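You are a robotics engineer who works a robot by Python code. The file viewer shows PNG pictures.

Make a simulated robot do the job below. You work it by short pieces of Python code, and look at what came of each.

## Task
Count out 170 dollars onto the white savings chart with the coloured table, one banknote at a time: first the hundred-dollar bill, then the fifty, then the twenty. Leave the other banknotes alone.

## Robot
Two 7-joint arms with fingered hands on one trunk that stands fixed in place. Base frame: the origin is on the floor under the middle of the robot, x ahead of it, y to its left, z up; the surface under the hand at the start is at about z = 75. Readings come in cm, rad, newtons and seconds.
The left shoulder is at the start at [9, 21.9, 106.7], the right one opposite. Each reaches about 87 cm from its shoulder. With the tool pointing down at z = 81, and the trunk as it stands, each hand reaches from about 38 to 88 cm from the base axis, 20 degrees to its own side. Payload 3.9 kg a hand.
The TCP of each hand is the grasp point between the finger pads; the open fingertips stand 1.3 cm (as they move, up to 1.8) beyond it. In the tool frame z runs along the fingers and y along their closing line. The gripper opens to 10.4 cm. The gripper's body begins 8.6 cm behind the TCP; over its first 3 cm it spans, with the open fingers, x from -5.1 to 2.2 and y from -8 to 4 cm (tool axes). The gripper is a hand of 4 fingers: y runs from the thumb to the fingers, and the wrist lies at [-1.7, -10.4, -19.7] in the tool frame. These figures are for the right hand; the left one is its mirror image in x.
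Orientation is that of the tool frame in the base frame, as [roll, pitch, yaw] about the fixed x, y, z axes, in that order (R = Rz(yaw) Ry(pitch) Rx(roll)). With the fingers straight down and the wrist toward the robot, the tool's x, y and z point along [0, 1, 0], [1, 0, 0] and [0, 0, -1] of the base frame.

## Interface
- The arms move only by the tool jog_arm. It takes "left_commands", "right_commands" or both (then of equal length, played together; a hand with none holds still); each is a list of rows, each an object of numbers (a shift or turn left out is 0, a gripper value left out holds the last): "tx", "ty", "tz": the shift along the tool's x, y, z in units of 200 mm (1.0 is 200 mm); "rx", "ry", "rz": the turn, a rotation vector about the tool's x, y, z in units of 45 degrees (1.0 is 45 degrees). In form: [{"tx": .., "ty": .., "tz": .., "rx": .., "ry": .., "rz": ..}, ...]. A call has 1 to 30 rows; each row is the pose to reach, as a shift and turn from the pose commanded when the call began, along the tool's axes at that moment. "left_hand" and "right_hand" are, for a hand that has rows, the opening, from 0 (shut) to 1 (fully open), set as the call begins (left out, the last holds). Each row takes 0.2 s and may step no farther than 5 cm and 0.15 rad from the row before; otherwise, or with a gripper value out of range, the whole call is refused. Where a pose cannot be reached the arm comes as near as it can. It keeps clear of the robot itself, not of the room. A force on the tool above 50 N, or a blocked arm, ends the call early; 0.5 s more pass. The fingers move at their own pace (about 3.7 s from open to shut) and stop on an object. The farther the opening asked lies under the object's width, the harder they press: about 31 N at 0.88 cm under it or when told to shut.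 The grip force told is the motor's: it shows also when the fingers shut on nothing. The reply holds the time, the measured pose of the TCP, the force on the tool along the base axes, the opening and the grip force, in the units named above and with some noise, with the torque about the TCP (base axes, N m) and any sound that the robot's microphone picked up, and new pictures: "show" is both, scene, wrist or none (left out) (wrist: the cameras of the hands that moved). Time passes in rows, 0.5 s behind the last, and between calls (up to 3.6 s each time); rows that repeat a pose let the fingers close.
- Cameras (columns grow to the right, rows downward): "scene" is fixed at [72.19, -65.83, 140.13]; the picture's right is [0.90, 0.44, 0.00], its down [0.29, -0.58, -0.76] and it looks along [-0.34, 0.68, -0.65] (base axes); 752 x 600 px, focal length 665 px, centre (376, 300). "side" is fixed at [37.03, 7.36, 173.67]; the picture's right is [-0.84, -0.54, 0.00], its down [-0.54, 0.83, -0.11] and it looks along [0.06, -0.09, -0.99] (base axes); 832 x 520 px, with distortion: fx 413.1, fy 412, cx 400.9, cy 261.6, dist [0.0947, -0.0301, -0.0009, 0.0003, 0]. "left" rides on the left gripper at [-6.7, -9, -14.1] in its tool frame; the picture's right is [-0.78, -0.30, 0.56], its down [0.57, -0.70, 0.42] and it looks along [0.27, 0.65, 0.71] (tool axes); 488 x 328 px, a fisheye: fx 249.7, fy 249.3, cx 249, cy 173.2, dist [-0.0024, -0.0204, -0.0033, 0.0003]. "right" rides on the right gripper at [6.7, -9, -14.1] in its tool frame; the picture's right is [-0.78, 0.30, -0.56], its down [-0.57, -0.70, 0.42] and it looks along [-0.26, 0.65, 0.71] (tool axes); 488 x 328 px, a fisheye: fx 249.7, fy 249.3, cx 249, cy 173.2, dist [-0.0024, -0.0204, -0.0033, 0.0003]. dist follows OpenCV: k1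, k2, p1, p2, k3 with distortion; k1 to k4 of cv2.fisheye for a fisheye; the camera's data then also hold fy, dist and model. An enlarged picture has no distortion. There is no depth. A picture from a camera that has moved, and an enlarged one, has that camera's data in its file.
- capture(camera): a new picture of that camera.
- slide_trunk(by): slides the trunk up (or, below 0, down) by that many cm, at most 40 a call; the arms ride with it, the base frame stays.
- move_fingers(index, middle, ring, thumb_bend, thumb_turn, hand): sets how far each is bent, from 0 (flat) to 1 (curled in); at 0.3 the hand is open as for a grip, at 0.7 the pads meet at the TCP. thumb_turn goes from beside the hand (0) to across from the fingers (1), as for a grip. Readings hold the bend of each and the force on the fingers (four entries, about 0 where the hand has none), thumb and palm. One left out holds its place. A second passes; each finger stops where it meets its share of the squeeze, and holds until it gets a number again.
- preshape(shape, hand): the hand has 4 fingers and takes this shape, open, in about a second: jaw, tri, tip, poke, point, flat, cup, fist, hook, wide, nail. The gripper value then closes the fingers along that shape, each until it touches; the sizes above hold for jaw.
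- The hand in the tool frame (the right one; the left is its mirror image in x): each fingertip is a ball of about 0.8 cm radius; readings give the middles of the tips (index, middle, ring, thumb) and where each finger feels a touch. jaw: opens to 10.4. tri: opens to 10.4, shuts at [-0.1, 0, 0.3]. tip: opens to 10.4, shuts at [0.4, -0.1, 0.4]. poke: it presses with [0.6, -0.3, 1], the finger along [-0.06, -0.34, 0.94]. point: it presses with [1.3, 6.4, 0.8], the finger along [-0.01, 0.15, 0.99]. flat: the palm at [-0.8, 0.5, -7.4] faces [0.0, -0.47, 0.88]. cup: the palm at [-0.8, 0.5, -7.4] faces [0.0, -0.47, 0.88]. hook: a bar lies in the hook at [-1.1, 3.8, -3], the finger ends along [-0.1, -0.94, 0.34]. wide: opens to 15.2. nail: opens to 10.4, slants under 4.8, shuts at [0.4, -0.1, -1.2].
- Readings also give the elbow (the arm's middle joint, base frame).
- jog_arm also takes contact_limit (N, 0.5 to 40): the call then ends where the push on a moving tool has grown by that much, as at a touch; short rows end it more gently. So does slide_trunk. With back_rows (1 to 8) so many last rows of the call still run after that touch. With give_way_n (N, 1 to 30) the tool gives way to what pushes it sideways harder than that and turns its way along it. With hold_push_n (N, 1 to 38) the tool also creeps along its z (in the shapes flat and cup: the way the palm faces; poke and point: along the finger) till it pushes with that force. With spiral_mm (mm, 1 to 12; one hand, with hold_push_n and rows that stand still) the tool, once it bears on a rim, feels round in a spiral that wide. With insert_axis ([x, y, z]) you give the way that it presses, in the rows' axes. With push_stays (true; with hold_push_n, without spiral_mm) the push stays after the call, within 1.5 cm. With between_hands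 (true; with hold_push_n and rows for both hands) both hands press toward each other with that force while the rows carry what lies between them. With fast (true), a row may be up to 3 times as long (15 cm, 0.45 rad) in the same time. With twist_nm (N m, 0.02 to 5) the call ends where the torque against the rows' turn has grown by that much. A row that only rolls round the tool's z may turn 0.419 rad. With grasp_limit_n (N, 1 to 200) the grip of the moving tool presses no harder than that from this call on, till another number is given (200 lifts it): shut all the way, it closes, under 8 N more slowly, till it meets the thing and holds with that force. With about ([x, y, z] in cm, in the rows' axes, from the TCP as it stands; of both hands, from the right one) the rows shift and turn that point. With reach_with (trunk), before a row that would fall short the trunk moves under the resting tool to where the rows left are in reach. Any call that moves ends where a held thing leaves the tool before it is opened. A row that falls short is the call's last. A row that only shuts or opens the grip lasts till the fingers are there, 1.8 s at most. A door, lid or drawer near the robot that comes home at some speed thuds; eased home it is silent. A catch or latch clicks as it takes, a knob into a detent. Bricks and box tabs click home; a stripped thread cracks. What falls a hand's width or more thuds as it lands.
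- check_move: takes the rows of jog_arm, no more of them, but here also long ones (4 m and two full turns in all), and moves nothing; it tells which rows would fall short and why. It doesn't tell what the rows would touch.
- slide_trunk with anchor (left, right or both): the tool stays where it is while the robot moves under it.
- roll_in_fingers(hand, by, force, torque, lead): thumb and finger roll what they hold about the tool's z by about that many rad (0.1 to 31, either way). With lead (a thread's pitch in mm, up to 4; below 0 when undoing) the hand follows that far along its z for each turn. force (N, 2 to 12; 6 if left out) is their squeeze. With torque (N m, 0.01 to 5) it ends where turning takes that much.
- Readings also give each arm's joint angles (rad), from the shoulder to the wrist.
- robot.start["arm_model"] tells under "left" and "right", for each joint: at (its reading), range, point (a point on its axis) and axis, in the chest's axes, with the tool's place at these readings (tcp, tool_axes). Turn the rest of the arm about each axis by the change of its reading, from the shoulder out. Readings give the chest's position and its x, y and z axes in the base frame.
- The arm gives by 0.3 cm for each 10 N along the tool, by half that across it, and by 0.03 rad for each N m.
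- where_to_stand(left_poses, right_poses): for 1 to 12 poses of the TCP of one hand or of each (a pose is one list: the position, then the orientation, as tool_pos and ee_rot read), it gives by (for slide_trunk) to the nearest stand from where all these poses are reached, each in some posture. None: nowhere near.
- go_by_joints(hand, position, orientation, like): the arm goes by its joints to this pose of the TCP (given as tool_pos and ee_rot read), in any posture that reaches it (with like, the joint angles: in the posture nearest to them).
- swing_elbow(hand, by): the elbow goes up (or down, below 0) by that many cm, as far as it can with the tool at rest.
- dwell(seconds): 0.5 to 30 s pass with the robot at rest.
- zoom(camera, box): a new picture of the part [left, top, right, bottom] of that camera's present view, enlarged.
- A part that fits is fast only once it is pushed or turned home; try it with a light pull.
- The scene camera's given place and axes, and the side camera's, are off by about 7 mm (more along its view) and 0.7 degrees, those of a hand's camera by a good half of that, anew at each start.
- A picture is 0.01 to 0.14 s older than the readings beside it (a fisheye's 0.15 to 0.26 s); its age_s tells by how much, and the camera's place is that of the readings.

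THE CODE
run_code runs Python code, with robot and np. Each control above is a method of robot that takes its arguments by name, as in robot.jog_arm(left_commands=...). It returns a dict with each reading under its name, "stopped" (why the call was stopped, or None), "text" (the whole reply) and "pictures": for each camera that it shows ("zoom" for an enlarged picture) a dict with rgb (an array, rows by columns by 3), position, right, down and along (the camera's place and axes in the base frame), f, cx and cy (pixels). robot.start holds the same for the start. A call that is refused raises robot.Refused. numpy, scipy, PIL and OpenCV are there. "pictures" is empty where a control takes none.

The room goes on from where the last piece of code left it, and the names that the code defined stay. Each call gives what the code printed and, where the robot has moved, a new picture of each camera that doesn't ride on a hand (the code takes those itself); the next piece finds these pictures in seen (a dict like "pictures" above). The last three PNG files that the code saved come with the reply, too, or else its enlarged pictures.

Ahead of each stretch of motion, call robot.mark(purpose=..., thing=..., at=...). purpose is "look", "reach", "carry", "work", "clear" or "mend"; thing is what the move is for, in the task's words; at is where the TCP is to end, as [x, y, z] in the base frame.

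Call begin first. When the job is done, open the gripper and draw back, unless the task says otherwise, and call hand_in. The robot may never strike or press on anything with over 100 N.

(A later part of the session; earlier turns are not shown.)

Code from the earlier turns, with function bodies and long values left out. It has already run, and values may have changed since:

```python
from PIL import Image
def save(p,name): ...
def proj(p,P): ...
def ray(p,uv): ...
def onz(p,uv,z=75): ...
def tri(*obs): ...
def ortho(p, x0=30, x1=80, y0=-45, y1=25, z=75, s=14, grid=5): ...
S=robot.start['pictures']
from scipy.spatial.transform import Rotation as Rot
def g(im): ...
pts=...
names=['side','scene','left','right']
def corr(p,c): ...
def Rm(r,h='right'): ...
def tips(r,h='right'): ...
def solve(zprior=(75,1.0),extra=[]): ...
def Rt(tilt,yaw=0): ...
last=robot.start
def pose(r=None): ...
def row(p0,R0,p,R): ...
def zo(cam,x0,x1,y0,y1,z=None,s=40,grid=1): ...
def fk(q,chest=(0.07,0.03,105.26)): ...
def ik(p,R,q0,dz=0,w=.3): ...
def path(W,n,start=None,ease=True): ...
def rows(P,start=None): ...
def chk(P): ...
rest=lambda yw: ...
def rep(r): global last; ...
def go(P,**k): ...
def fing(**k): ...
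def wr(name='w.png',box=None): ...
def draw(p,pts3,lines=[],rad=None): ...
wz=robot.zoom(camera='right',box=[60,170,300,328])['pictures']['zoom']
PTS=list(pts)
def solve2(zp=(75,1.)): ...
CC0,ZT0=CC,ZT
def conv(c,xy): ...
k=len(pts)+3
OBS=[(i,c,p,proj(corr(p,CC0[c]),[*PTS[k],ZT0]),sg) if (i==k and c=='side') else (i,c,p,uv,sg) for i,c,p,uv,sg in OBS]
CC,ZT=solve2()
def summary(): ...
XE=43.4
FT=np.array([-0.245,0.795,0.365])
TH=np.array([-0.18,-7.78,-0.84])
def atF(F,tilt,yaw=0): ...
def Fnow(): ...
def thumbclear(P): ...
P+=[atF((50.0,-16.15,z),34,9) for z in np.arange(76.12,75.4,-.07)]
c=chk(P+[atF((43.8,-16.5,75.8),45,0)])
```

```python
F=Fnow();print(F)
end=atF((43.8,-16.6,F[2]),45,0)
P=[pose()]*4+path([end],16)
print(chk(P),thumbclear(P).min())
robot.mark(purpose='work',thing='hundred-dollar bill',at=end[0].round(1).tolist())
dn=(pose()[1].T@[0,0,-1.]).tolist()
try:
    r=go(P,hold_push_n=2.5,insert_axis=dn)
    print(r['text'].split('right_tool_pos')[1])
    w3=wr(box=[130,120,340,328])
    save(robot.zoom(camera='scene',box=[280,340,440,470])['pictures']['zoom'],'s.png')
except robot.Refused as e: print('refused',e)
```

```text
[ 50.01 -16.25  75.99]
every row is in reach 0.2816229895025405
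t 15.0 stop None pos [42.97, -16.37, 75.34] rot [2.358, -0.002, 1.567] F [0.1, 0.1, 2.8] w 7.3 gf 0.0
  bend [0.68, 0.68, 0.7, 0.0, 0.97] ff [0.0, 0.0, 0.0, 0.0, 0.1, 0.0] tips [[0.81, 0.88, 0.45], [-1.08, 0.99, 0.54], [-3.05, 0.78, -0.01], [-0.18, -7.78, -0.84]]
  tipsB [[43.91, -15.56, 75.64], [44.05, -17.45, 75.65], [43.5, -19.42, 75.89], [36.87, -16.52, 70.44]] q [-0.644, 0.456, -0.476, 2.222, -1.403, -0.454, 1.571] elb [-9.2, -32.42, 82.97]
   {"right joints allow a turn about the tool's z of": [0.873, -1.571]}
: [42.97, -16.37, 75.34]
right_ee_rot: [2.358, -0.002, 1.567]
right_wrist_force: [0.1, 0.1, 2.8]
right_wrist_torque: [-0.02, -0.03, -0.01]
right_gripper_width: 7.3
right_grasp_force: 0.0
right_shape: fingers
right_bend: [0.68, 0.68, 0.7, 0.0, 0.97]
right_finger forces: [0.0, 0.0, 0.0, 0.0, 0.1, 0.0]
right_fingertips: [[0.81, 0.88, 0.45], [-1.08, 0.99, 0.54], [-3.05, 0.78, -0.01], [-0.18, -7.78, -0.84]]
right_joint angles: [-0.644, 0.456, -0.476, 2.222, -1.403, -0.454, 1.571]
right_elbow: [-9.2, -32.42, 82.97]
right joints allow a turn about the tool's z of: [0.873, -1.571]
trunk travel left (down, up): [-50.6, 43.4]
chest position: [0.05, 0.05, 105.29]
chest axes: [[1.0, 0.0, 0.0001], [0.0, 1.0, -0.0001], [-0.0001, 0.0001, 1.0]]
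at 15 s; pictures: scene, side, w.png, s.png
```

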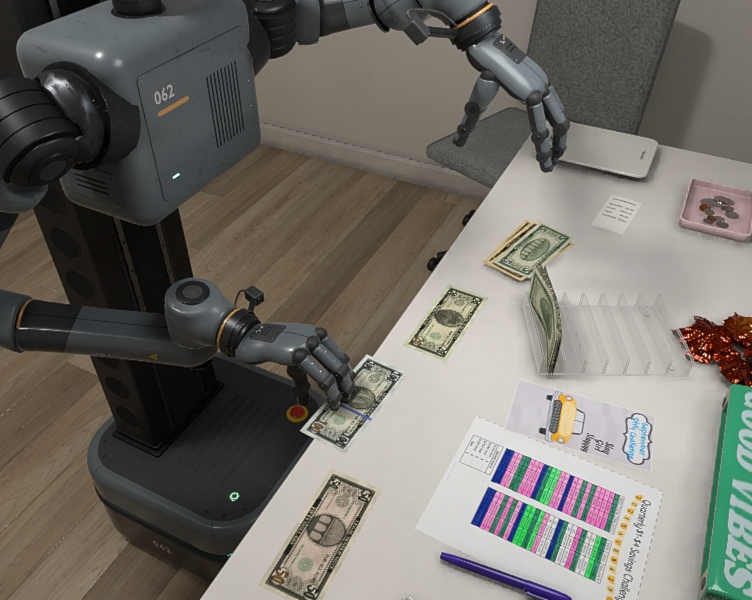

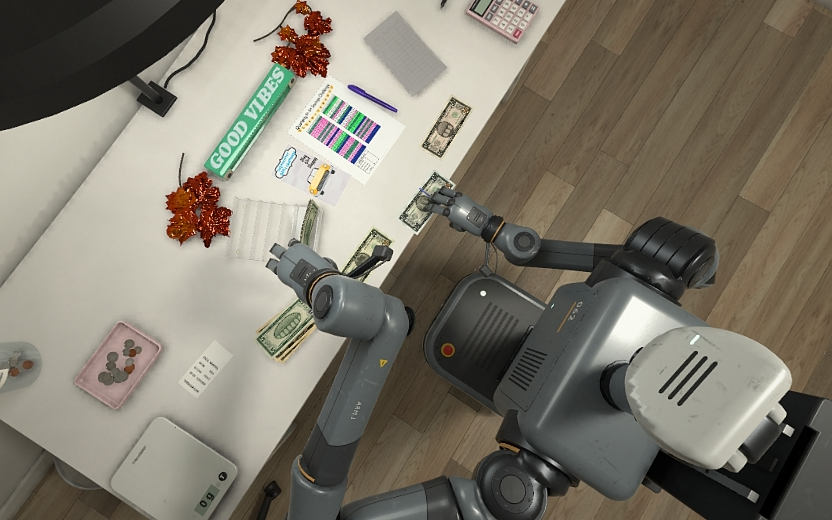

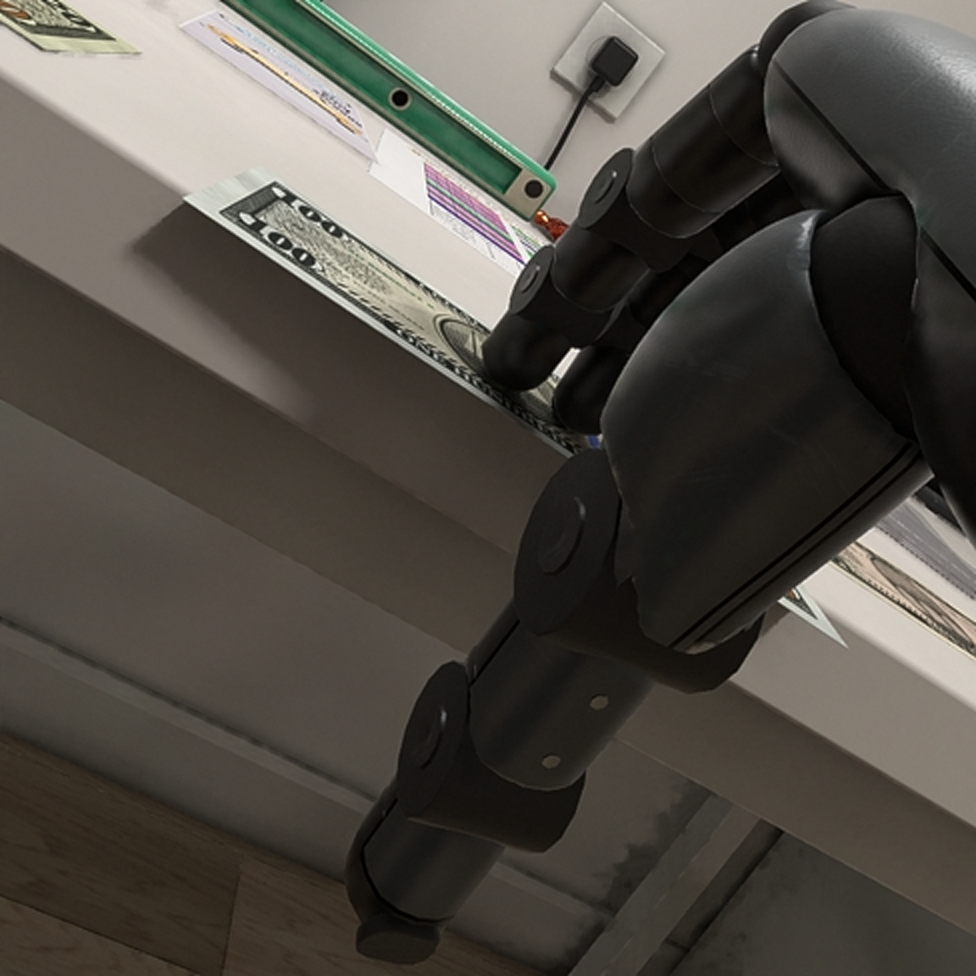

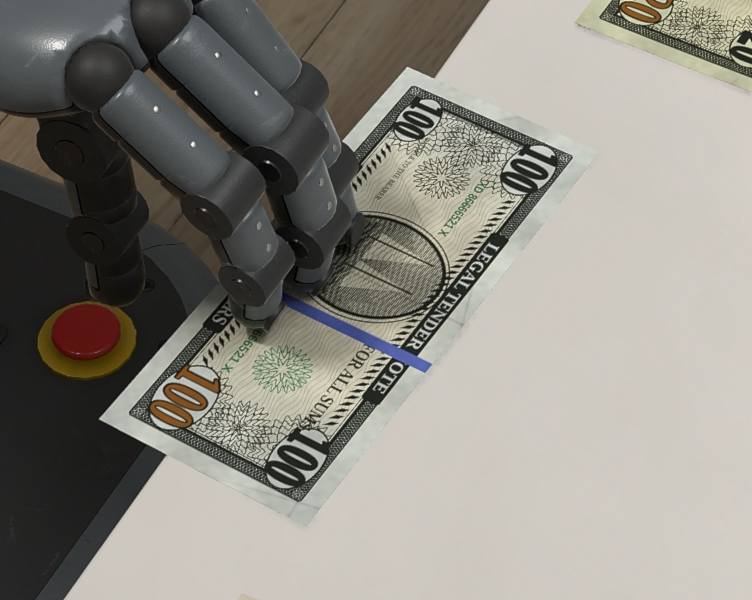

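```python
CC,ZT=solve2((75,.08));summary()
Image.fromarray(np.vstack([zo('side',39,51,-27,-6),zo('scene',39,51,-27,-6)])).save('a.png')
```

```text
cost 34.1413741941733 179 z 75.07467442397771 [0.05 0.07 0.08 0.07]
[[ 47.1   -9.29]
 [ 52.54  -8.38]
 [ 49.31 -23.45]
 [ 54.05 -27.13]
 [ 47.09  -4.12]
 [ 52.51  -4.27]]
side [0.01 0.2  0.38] [-0.51  0.03  0.14]
scene [-0.2  -0.03 -1.09] [-0.24  0.16 -0.69]
left [0.14 0.31 0.34] [-0.53 -0.01 -0.06]
right [ 0.46 -0.1  -0.4 ] [-0.15  0.04 -0.07]
100 [ 50.97 -15.94  75.07] 50 [ 50.9  -34.99  75.07] [ 51.04 -34.96  75.07] 20 [50.13  3.01 75.07]
edge [ 43.48 -16.11  75.07] [ 43.48 -35.22  75.07] [ 43.64 -35.25  75.07] [43.74  3.03 75.07]
[43.39 -4.16 75.07]
[ 43.38 -11.74  75.07]
[ 43.35 -25.09  75.07]
chart [array([ 60.06, -11.95,  75.07]), array([ 59.5 , -29.84,  75.07]), array([ 82.96, -12.79,  75.07]), array([ 82.3 , -30.58,  75.07])]
at 15 s; pictures: a.png
```

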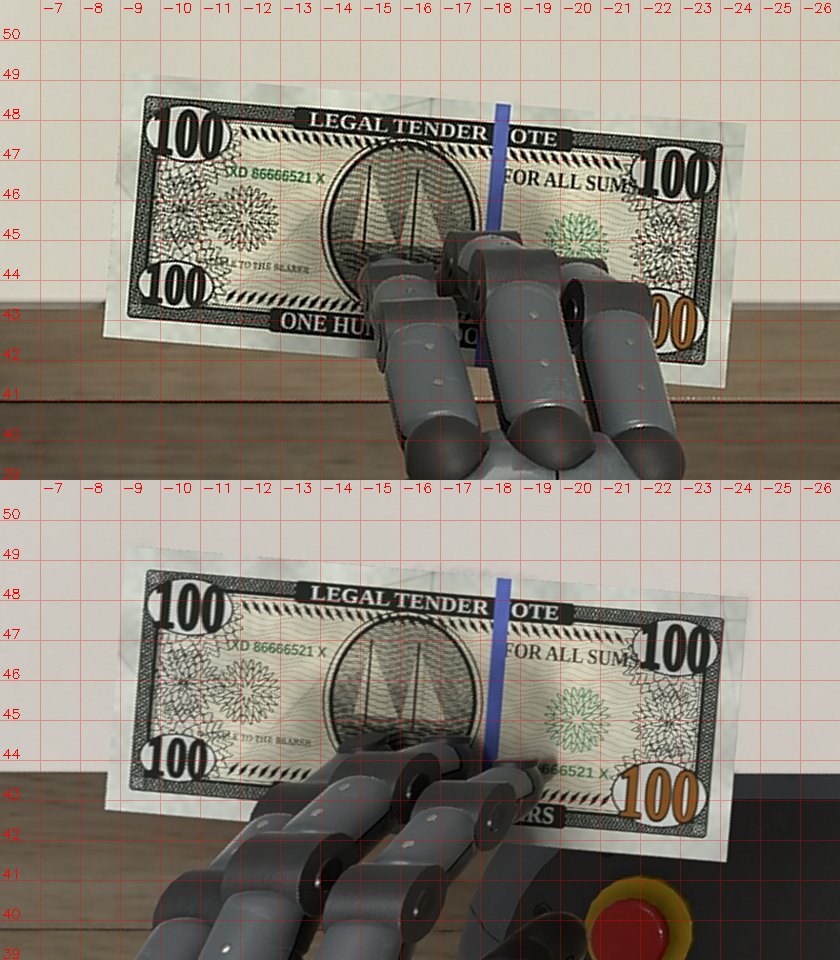

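```python
robot.mark(purpose='reach',thing='hundred-dollar bill',at=[42.6,-16.4,75.5])
fing(thumb_bend=0.67)
w3=wr(box=[160,140,320,280])
save(robot.zoom(camera='scene',box=[280,340,440,470])['pictures']['zoom'],'s.png')
```

```text
t 16.3 stop None pos [42.97, -16.36, 75.34] rot [2.358, -0.002, 1.567] F [0.8, 0.6, 3.2] w 4.48 gf 0.1
  bend [0.68, 0.68, 0.7, 0.35, 0.98] ff [0.1, 0.0, 0.1, 0.0, 0.1, 0.0] tips [[0.81, 0.88, 0.45], [-1.08, 0.99, 0.54], [-3.05, 0.78, -0.01], [0.07, -5.04, 0.36]]
  tipsB [[43.91, -15.55, 75.64], [44.05, -17.44, 75.65], [43.5, -19.41, 75.89], [39.65, -16.27, 71.53]] q [-0.644, 0.456, -0.476, 2.222, -1.403, -0.454, 1.571] elb [-9.2, -32.42, 82.97]
   {'left_mean force': [0.08, 0.27, -0.02], 'right_mean force': [0.88, -0.23, 2.79]}
at 16 s; pictures: scene, side, w.png, s.png
```

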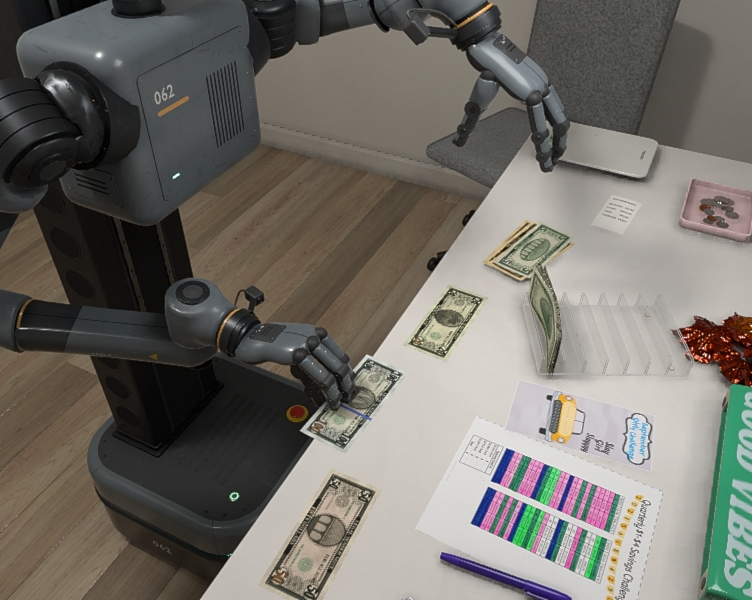

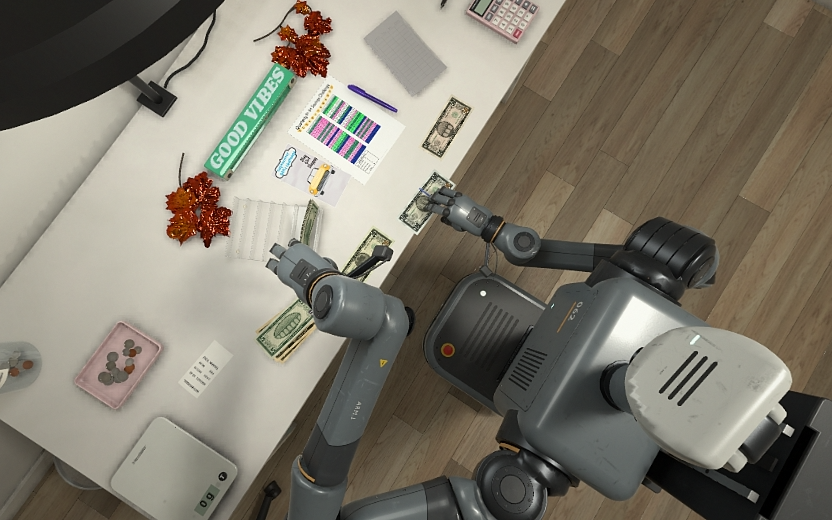

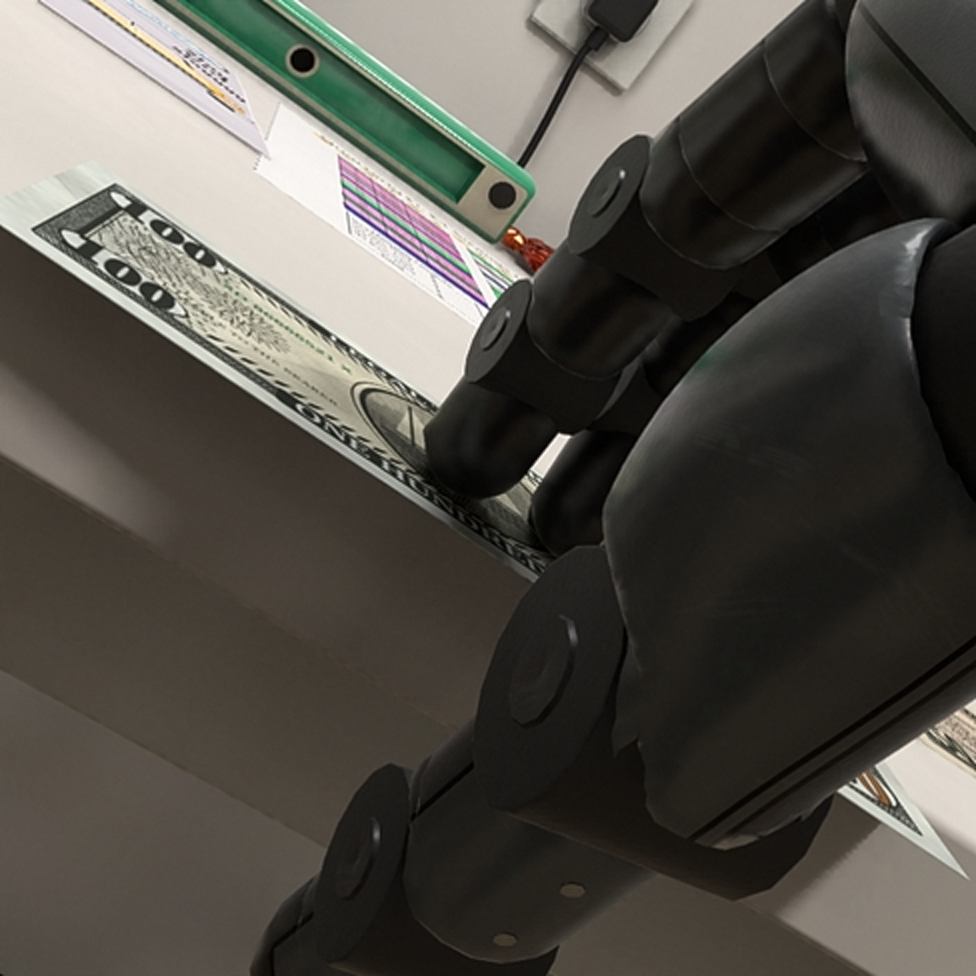

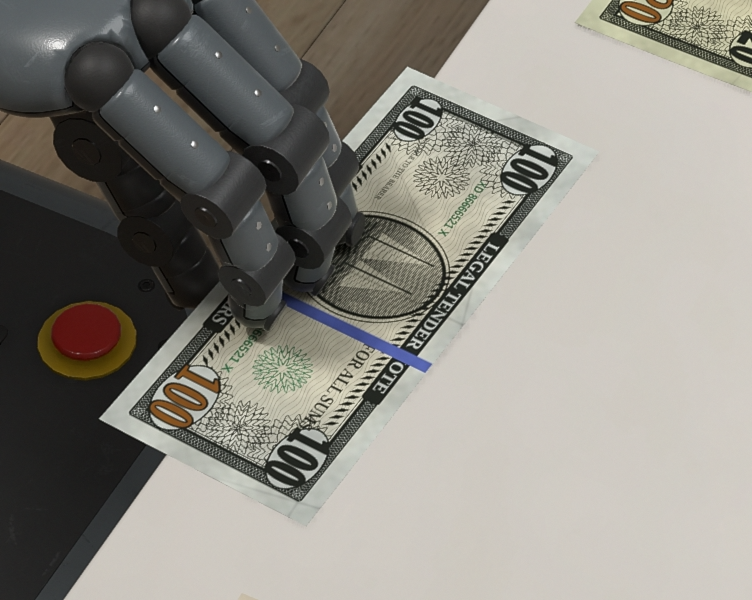

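```python
p,R=pose()
go(path([(p+[-.3,0,0.03],R)],5))
w3=wr(box=[160,140,320,280])
save(robot.zoom(camera='scene',box=[280,340,440,470])['pictures']['zoom'],'s.png')
```

```text
t 17.8 stop None pos [42.58, -16.29, 75.44] rot [2.358, 0.0, 1.567] F [0.3, 0.8, 3.2] w 0.93 gf 0.0
  bend [0.68, 0.68, 0.7, 0.68, 0.97] ff [0.1, 0.0, 0.0, 0.1, 0.1, 0.0] tips [[0.81, 0.88, 0.45], [-1.08, 0.99, 0.54], [-3.05, 0.78, -0.01], [0.6, -1.55, 0.39]]
  tipsB [[43.52, -15.48, 75.74], [43.66, -17.37, 75.76], [43.11, -19.34, 76.0], [41.76, -15.69, 74.07]] q [-0.654, 0.461, -0.476, 2.225, -1.419, -0.452, 1.585] elb [-9.73, -32.58, 83.09]
   {"right joints allow a turn about the tool's z of": [0.873, -1.571]}
at 18 s; pictures: scene, side, w.png, s.png
```

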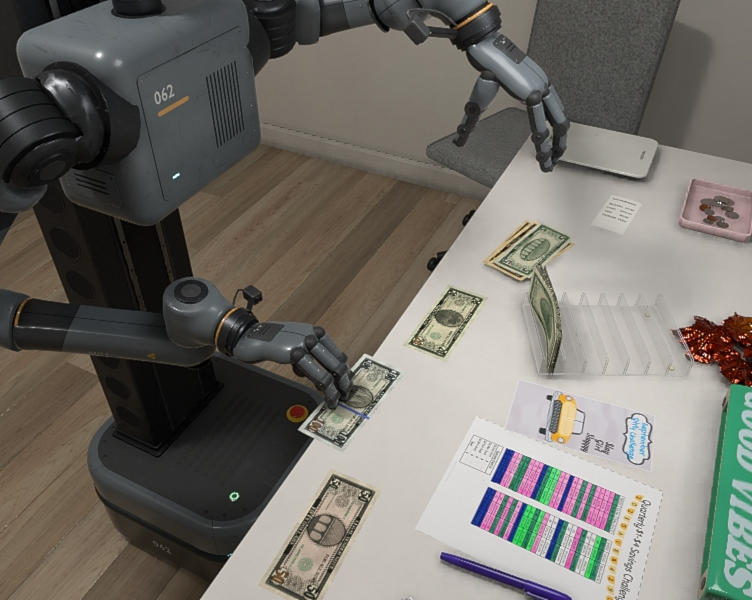

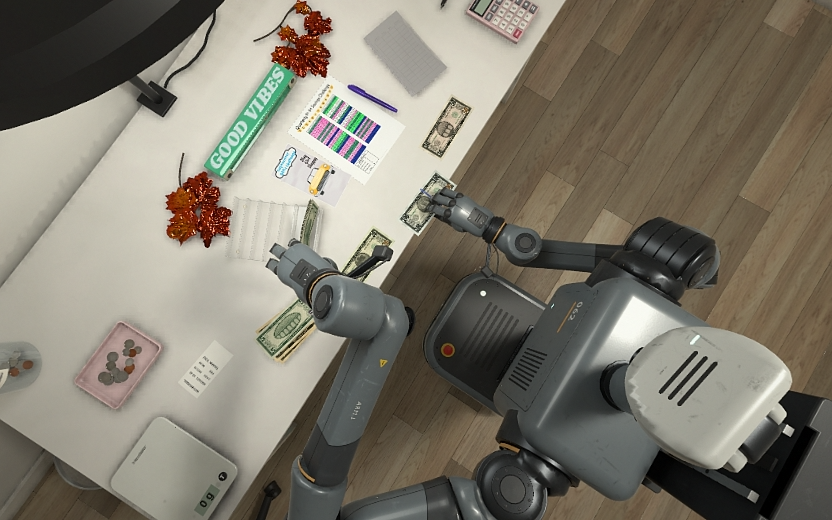

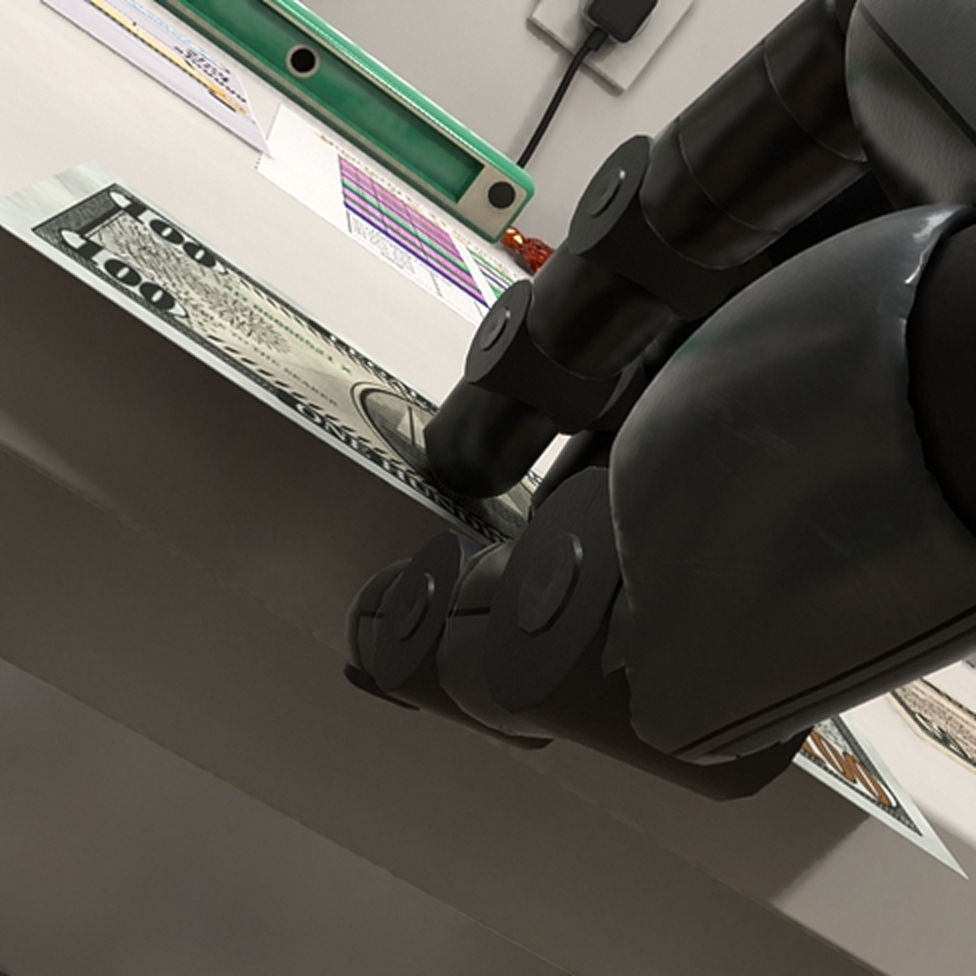

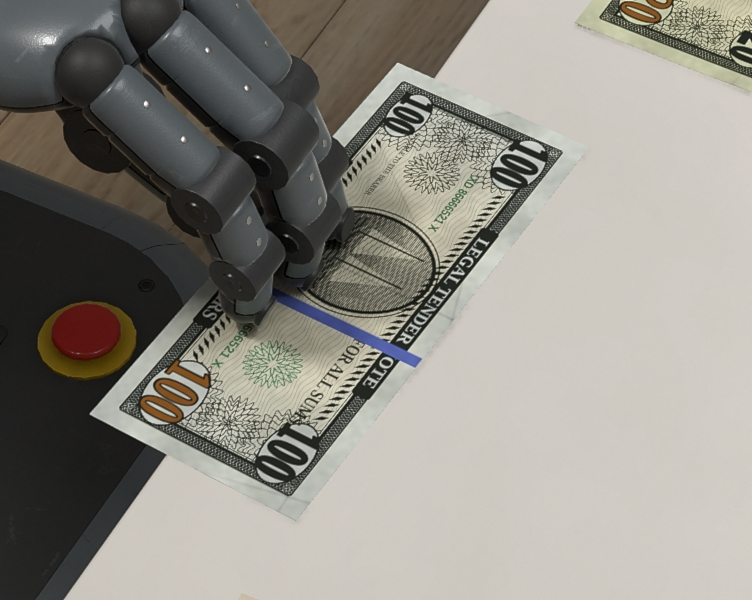

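```python
fing(thumb_bend=0.82)
w3=wr(box=[160,140,320,280])
save(robot.zoom(camera='scene',box=[280,340,440,470])['pictures']['zoom'],'s.png')
```

```text
t 18.7 stop None pos [42.57, -16.3, 75.44] rot [2.358, 0.0, 1.567] F [-0.2, 0.0, 3.8] w 0.06 gf 0.0
  bend [0.65, 0.68, 0.7, 0.73, 0.98] ff [0.1, 0.0, 0.0, 0.0, 0.0, 0.0] tips [[0.8, 1.19, 0.5], [-1.17, 0.99, 0.35], [-3.05, 0.78, -0.01], [0.73, -0.25, 0.04]]
  tipsB [[43.77, -15.5, 75.93], [43.51, -17.47, 75.89], [43.1, -19.35, 76.0], [42.42, -15.57, 75.24]] q [-0.654, 0.461, -0.476, 2.225, -1.419, -0.452, 1.587] elb [-9.85, -32.39, 83.4]
   {'left_mean force': [0.07, -0.11, 0.02], 'right_mean force': [0.6, 0.16, 2.96]}
at 19 s; pictures: scene, side, w.png, s.png
```

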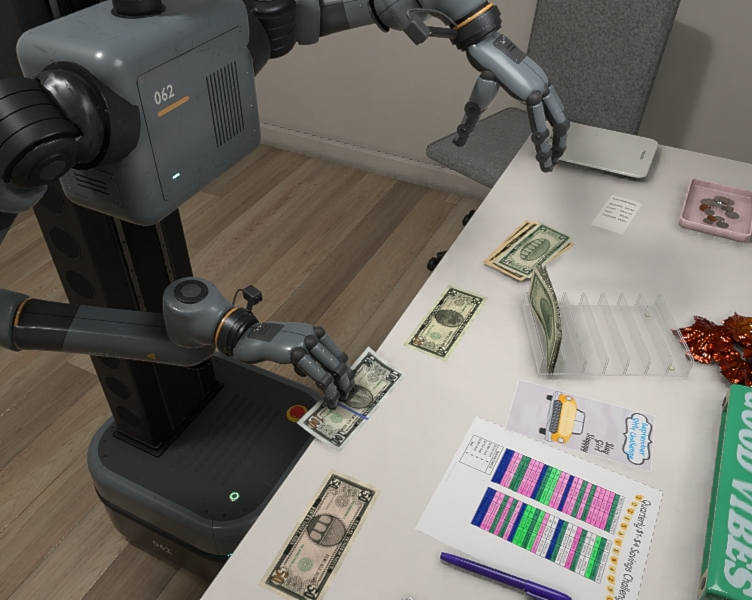

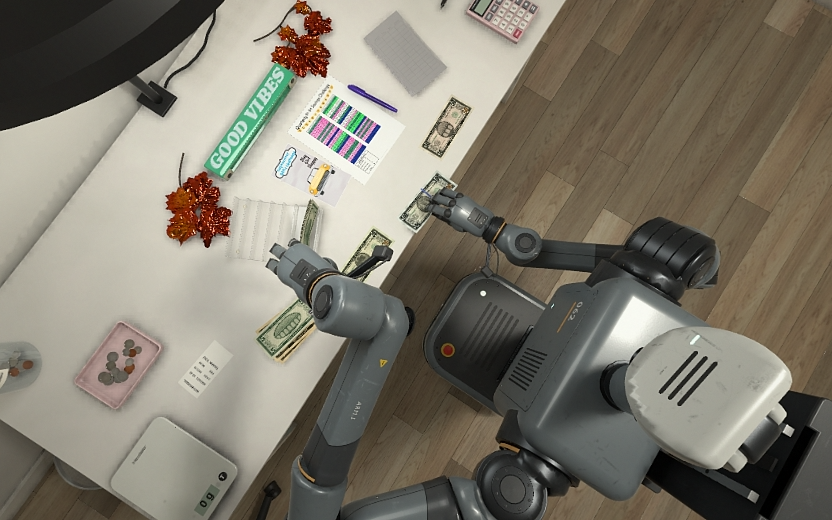

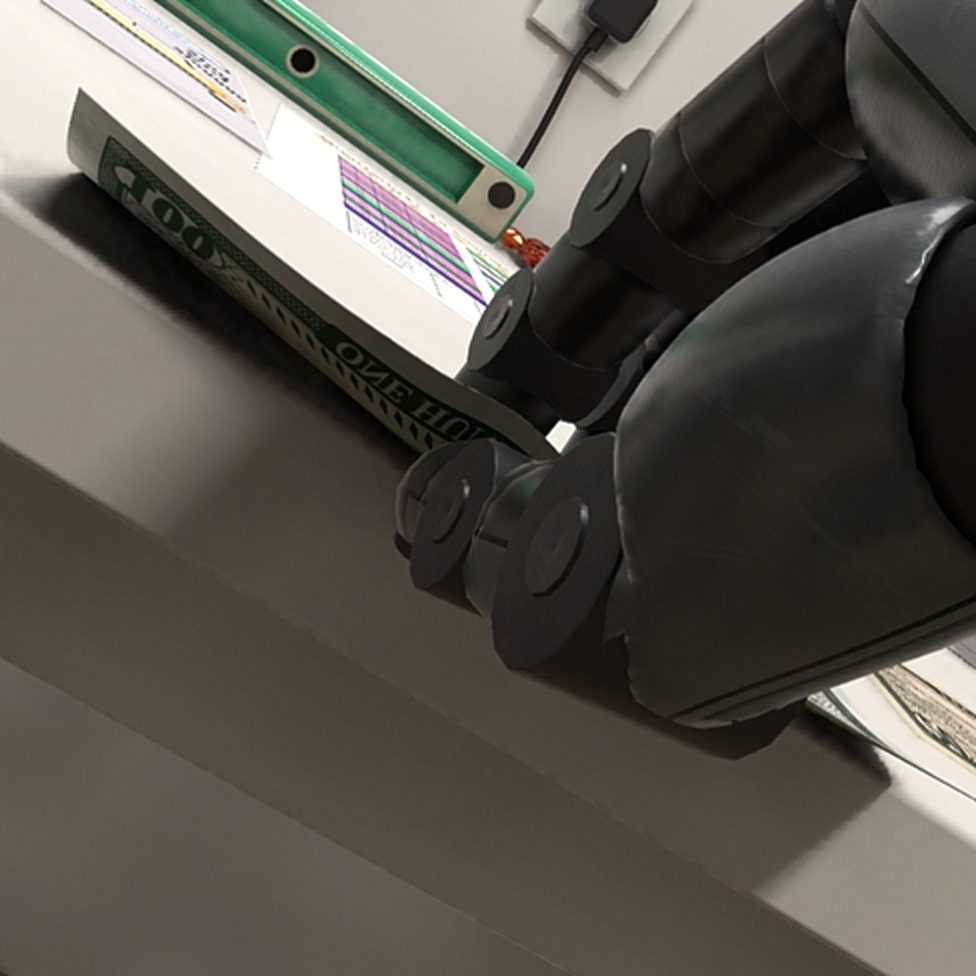

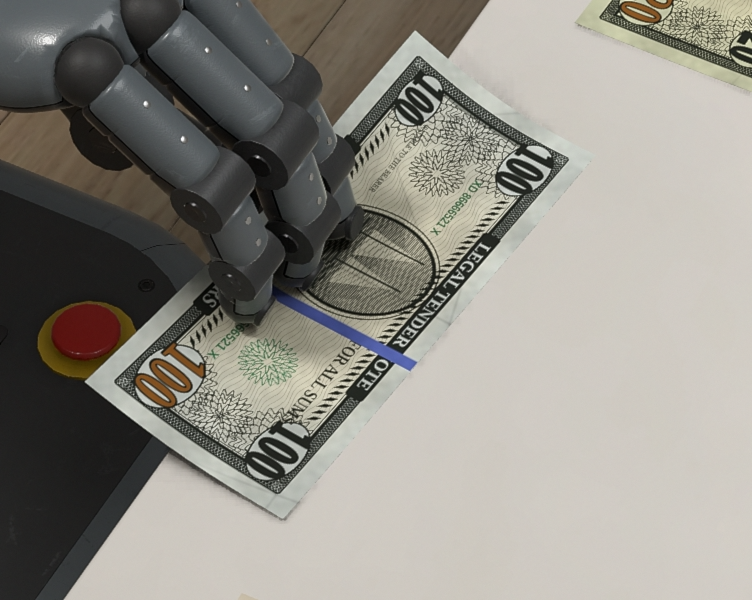

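```python
robot.mark(purpose='carry',thing='hundred-dollar bill',at=[73,-21,78])
p,R=pose()
P=path([(p+[.3,0,2.5],R),(p+[4,-.5,6],R),((54,-17.8,82.8),R)],11)
print(chk(P));go(P)
def around(cam,X,r=11):
    uv=proj(corr(S[cam],CC[cam]),np.array(X)+r*np.array([[1,0,0],[-1,0,0],[0,1,0],[0,-1,0],[0,0,.6],[0,0,-.6]]))
    H,Wd=S[cam]['rgb'].shape[:2]
    box=[max(0,int(uv[:,0].min())),max(0,int(uv[:,1].min())),min(Wd,int(uv[:,0].max())+1),min(H,int(uv[:,1].max())+1)]
    return corr(robot.zoom(camera=cam,box=box)['pictures']['zoom'],CC[cam])
def look3(X=None,box=[130,120,340,328]):
    global vs,vt,vw
    X=pose()[0] if X is None else X
    vw=corr(wr(box=box),CC['right']);vs=around('scene',X);vt=around('side',X)
    save(vs,'s.png');save(vt,'t.png')
look3()
```

```text
every row is in reach
t 21.3 stop None pos [54.14, -17.78, 82.7] rot [2.364, -0.003, 1.572] F [-0.2, -0.1, -0.1] w 0.06 gf 0.1
  bend [0.62, 0.7, 0.7, 0.73, 0.98] ff [0.0, 0.0, 0.0, 0.1, 0.0, 0.0] tips [[0.8, 1.55, 0.59], [-1.16, 0.75, 0.41], [-3.05, 0.78, -0.01], [0.83, 0.1, -0.07]]
  tipsB [[55.66, -16.98, 83.37], [54.96, -18.94, 82.93], [54.69, -20.83, 83.25], [54.16, -16.95, 82.82]] q [-0.188, 0.513, -0.469, 2.218, -0.703, -0.716, 1.052] elb [3.97, -35.1, 79.58]
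   {"right joints allow a turn about the tool's z of": [0.873, -1.396]}
at 21 s; pictures: scene, side, w.png, s.png, t.png
```

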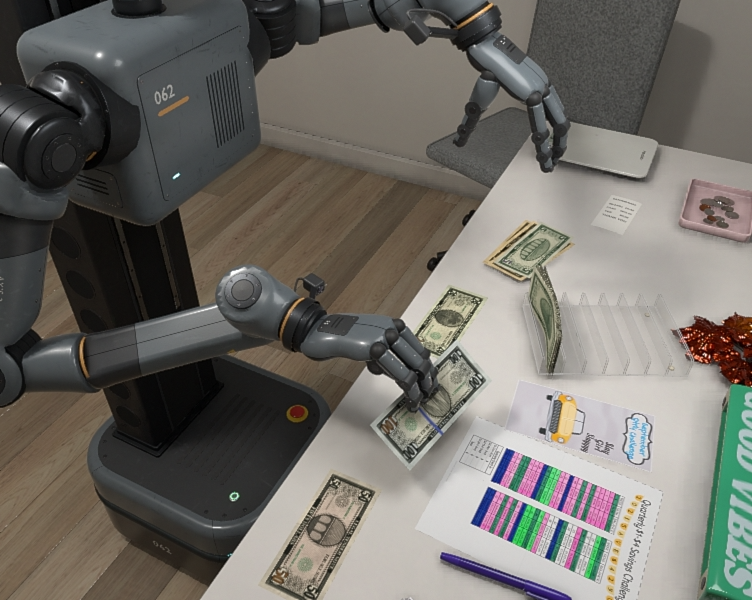

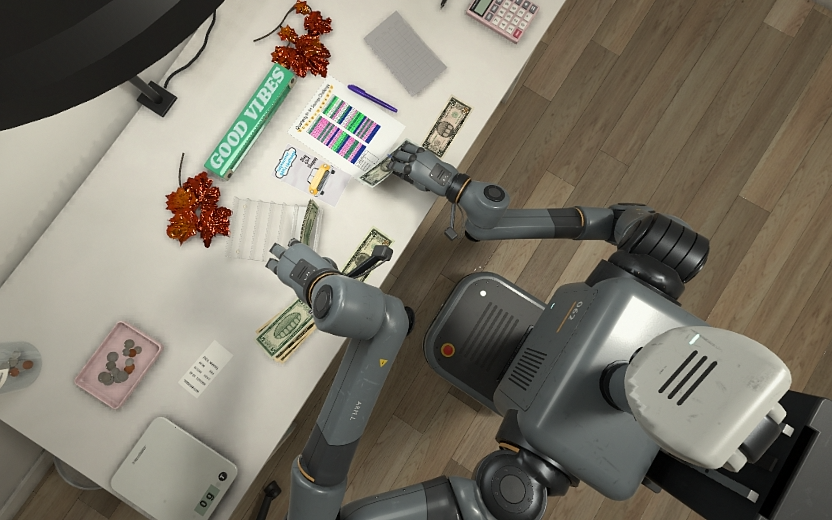

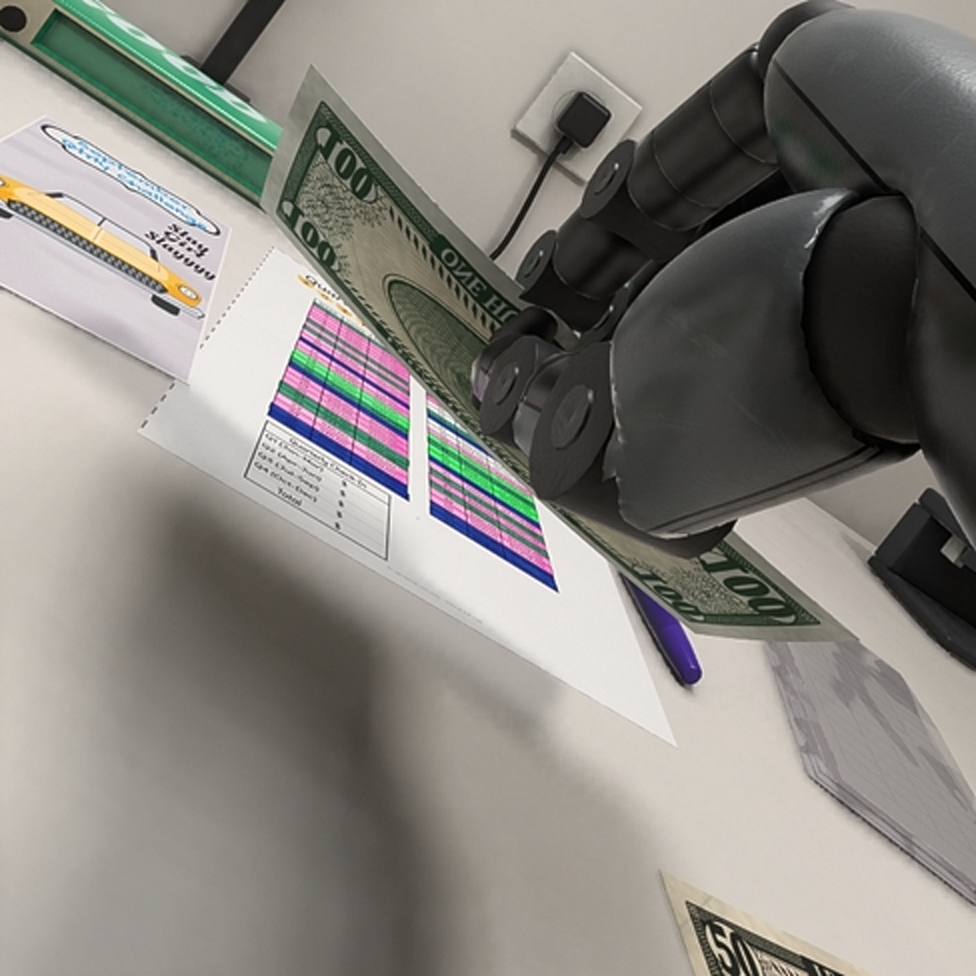

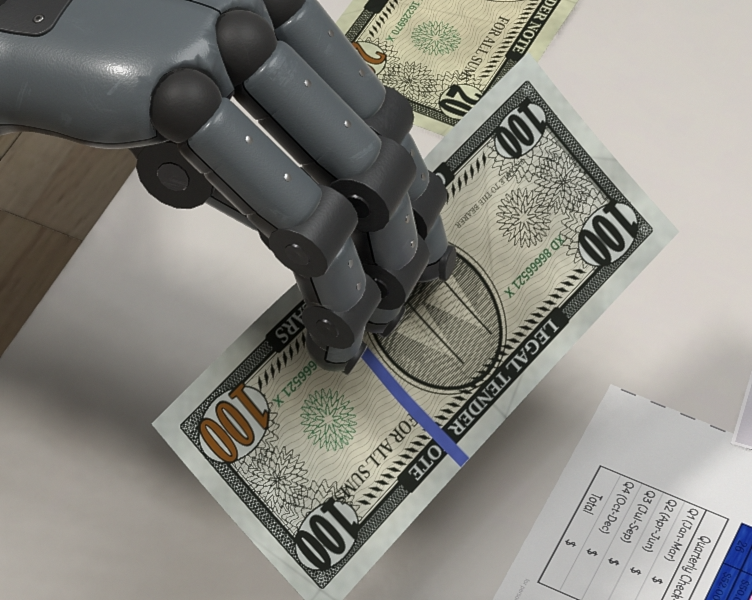

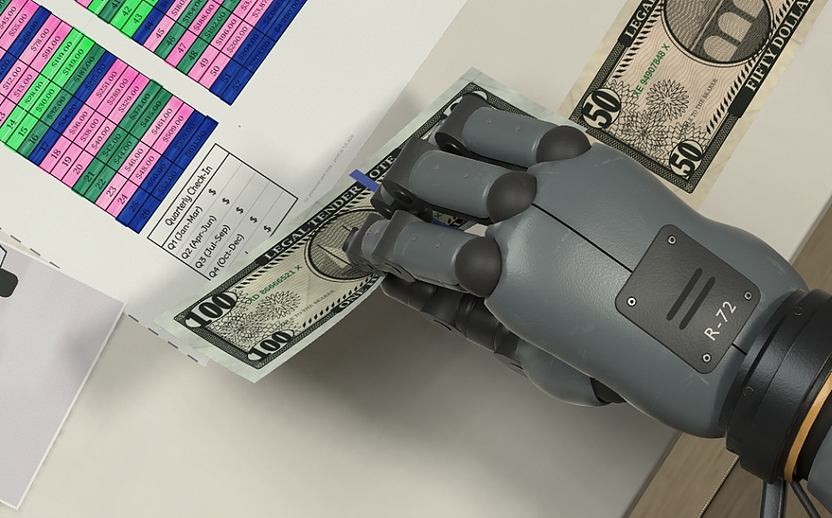

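```python
def corners(D):
    out={}
    for k,(a,b,c) in D.items():
        o=[(v,np.array(u)/sc) for v,u,sc in ((vs,a,1),(vt,b,1),(vw,c,2)) if u is not None]
        X,e=tri(*o);p,R=pose();out[k]=R.T@(X-p);print(k,X,np.round(e,2),'tool',out[k])
    return out
B=corners({'nl':((528,52),(255,382),(310,65)),'fl':((678,231),(155,313),(261,206)),'nr':((152,424),None,(860,642)),'fr':((316,603),(471,67),(694,634)),'fm':((465,461),(354,173),None)})
```

```text
nl [ 55.86 -10.44  85.36] [0.06 0.06 0.02] tool [ 7.35  3.08 -0.67]
fl [ 61.05 -11.31  81.43] [0.05 0.12 0.09] tool [6.45 4.03 5.78]
nr [ 51.66 -25.03  82.93] [0.06 0.06] tool [-7.24 -1.6  -1.93]
fr [ 56.79 -25.82  79.49] [0.09 0.08 0.08] tool [-8.05 -0.36  4.12]
fm [ 58.33 -20.09  79.65] [0.08 0.08] tool [-2.32  0.85  5.11]
at 21 s; pictures: none, as the robot has not moved
```

```python
def placepose(B,xfar,tilt=43,dz=-.15,yc=None):
    e=B['fl']-B['fr'];e=e/np.linalg.norm(e);R0=Rt(tilt);a=R0@e;b=np.array([.031,1,0]);b/=np.linalg.norm(b)
    ax=np.cross(a,b);R=Rot.from_rotvec(ax/np.linalg.norm(ax)*np.arcsin(np.linalg.norm(ax))).as_matrix()@R0
    yc=yc if yc is not None else -20.9-(xfar-59.8)*.034
    return np.array([xfar,yc,ZT+dz])-R@((B['fl']+B['fr'])/2),R
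pp,RP=placepose(B,78)
print(pp,RP,{k:(pp+RP@v).round(1) for k,v in B.items()})
print('cam',pp+RP@[6.7,-9,-14.1],'wrist',pp+RP@[-1.7,-10.4,-19.7],'thumb',pp+RP@last['right_fingertips'][3])
P=path([(pp+[-6,.6,4],RP),(pp+[-.8,0,1.6],RP),(pp,RP)],15)
c=chk(P);print(c)
if c.startswith('every'):
    robot.mark(purpose='carry',thing='hundred-dollar bill',at=pp.round(1).tolist())
    go(P);look3()
```

```text
[ 73.21 -21.68  77.27] [[-0.25  0.7   0.67]
 [ 0.96  0.27  0.09]
 [-0.12  0.66 -0.74]] {'nl': array([ 73. , -13.9,  79. ]), 'fl': array([ 78.2, -13.9,  74.9]), 'nr': array([ 72.6, -29.2,  78.5]), 'fr': array([ 77.8, -29.1,  74.9]), 'fm': array([ 77.8, -23.2,  74.3])}
cam [ 55.79 -18.88  80.94] wrist [ 53.21 -27.8   85.13] thumb [ 73.02 -20.86  77.3 ]
every row is in reach
t 24.9 stop None pos [73.07, -21.74, 77.53] rot [2.404, 0.119, 1.823] F [0.4, 0.3, 0.1] w 0.06 gf 0.0
  bend [0.62, 0.7, 0.7, 0.73, 0.98] ff [0.0, 0.0, 0.1, 0.1, 0.0, 0.0] tips [[0.8, 1.55, 0.59], [-1.16, 0.75, 0.41], [-3.05, 0.78, -0.01], [0.83, 0.1, -0.07]]
  tipsB [[74.35, -20.52, 78.04], [74.16, -22.62, 77.87], [74.36, -24.47, 78.42], [72.89, -20.92, 77.55]] q [0.354, 0.632, -0.497, 1.485, -0.243, -0.253, 0.869] elb [19.87, -37.61, 83.92]
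   {"right joints allow a turn about the tool's z of": [1.047, -5.585]}
at 25 s; pictures: scene, side, w.png, s.png, t.png
```

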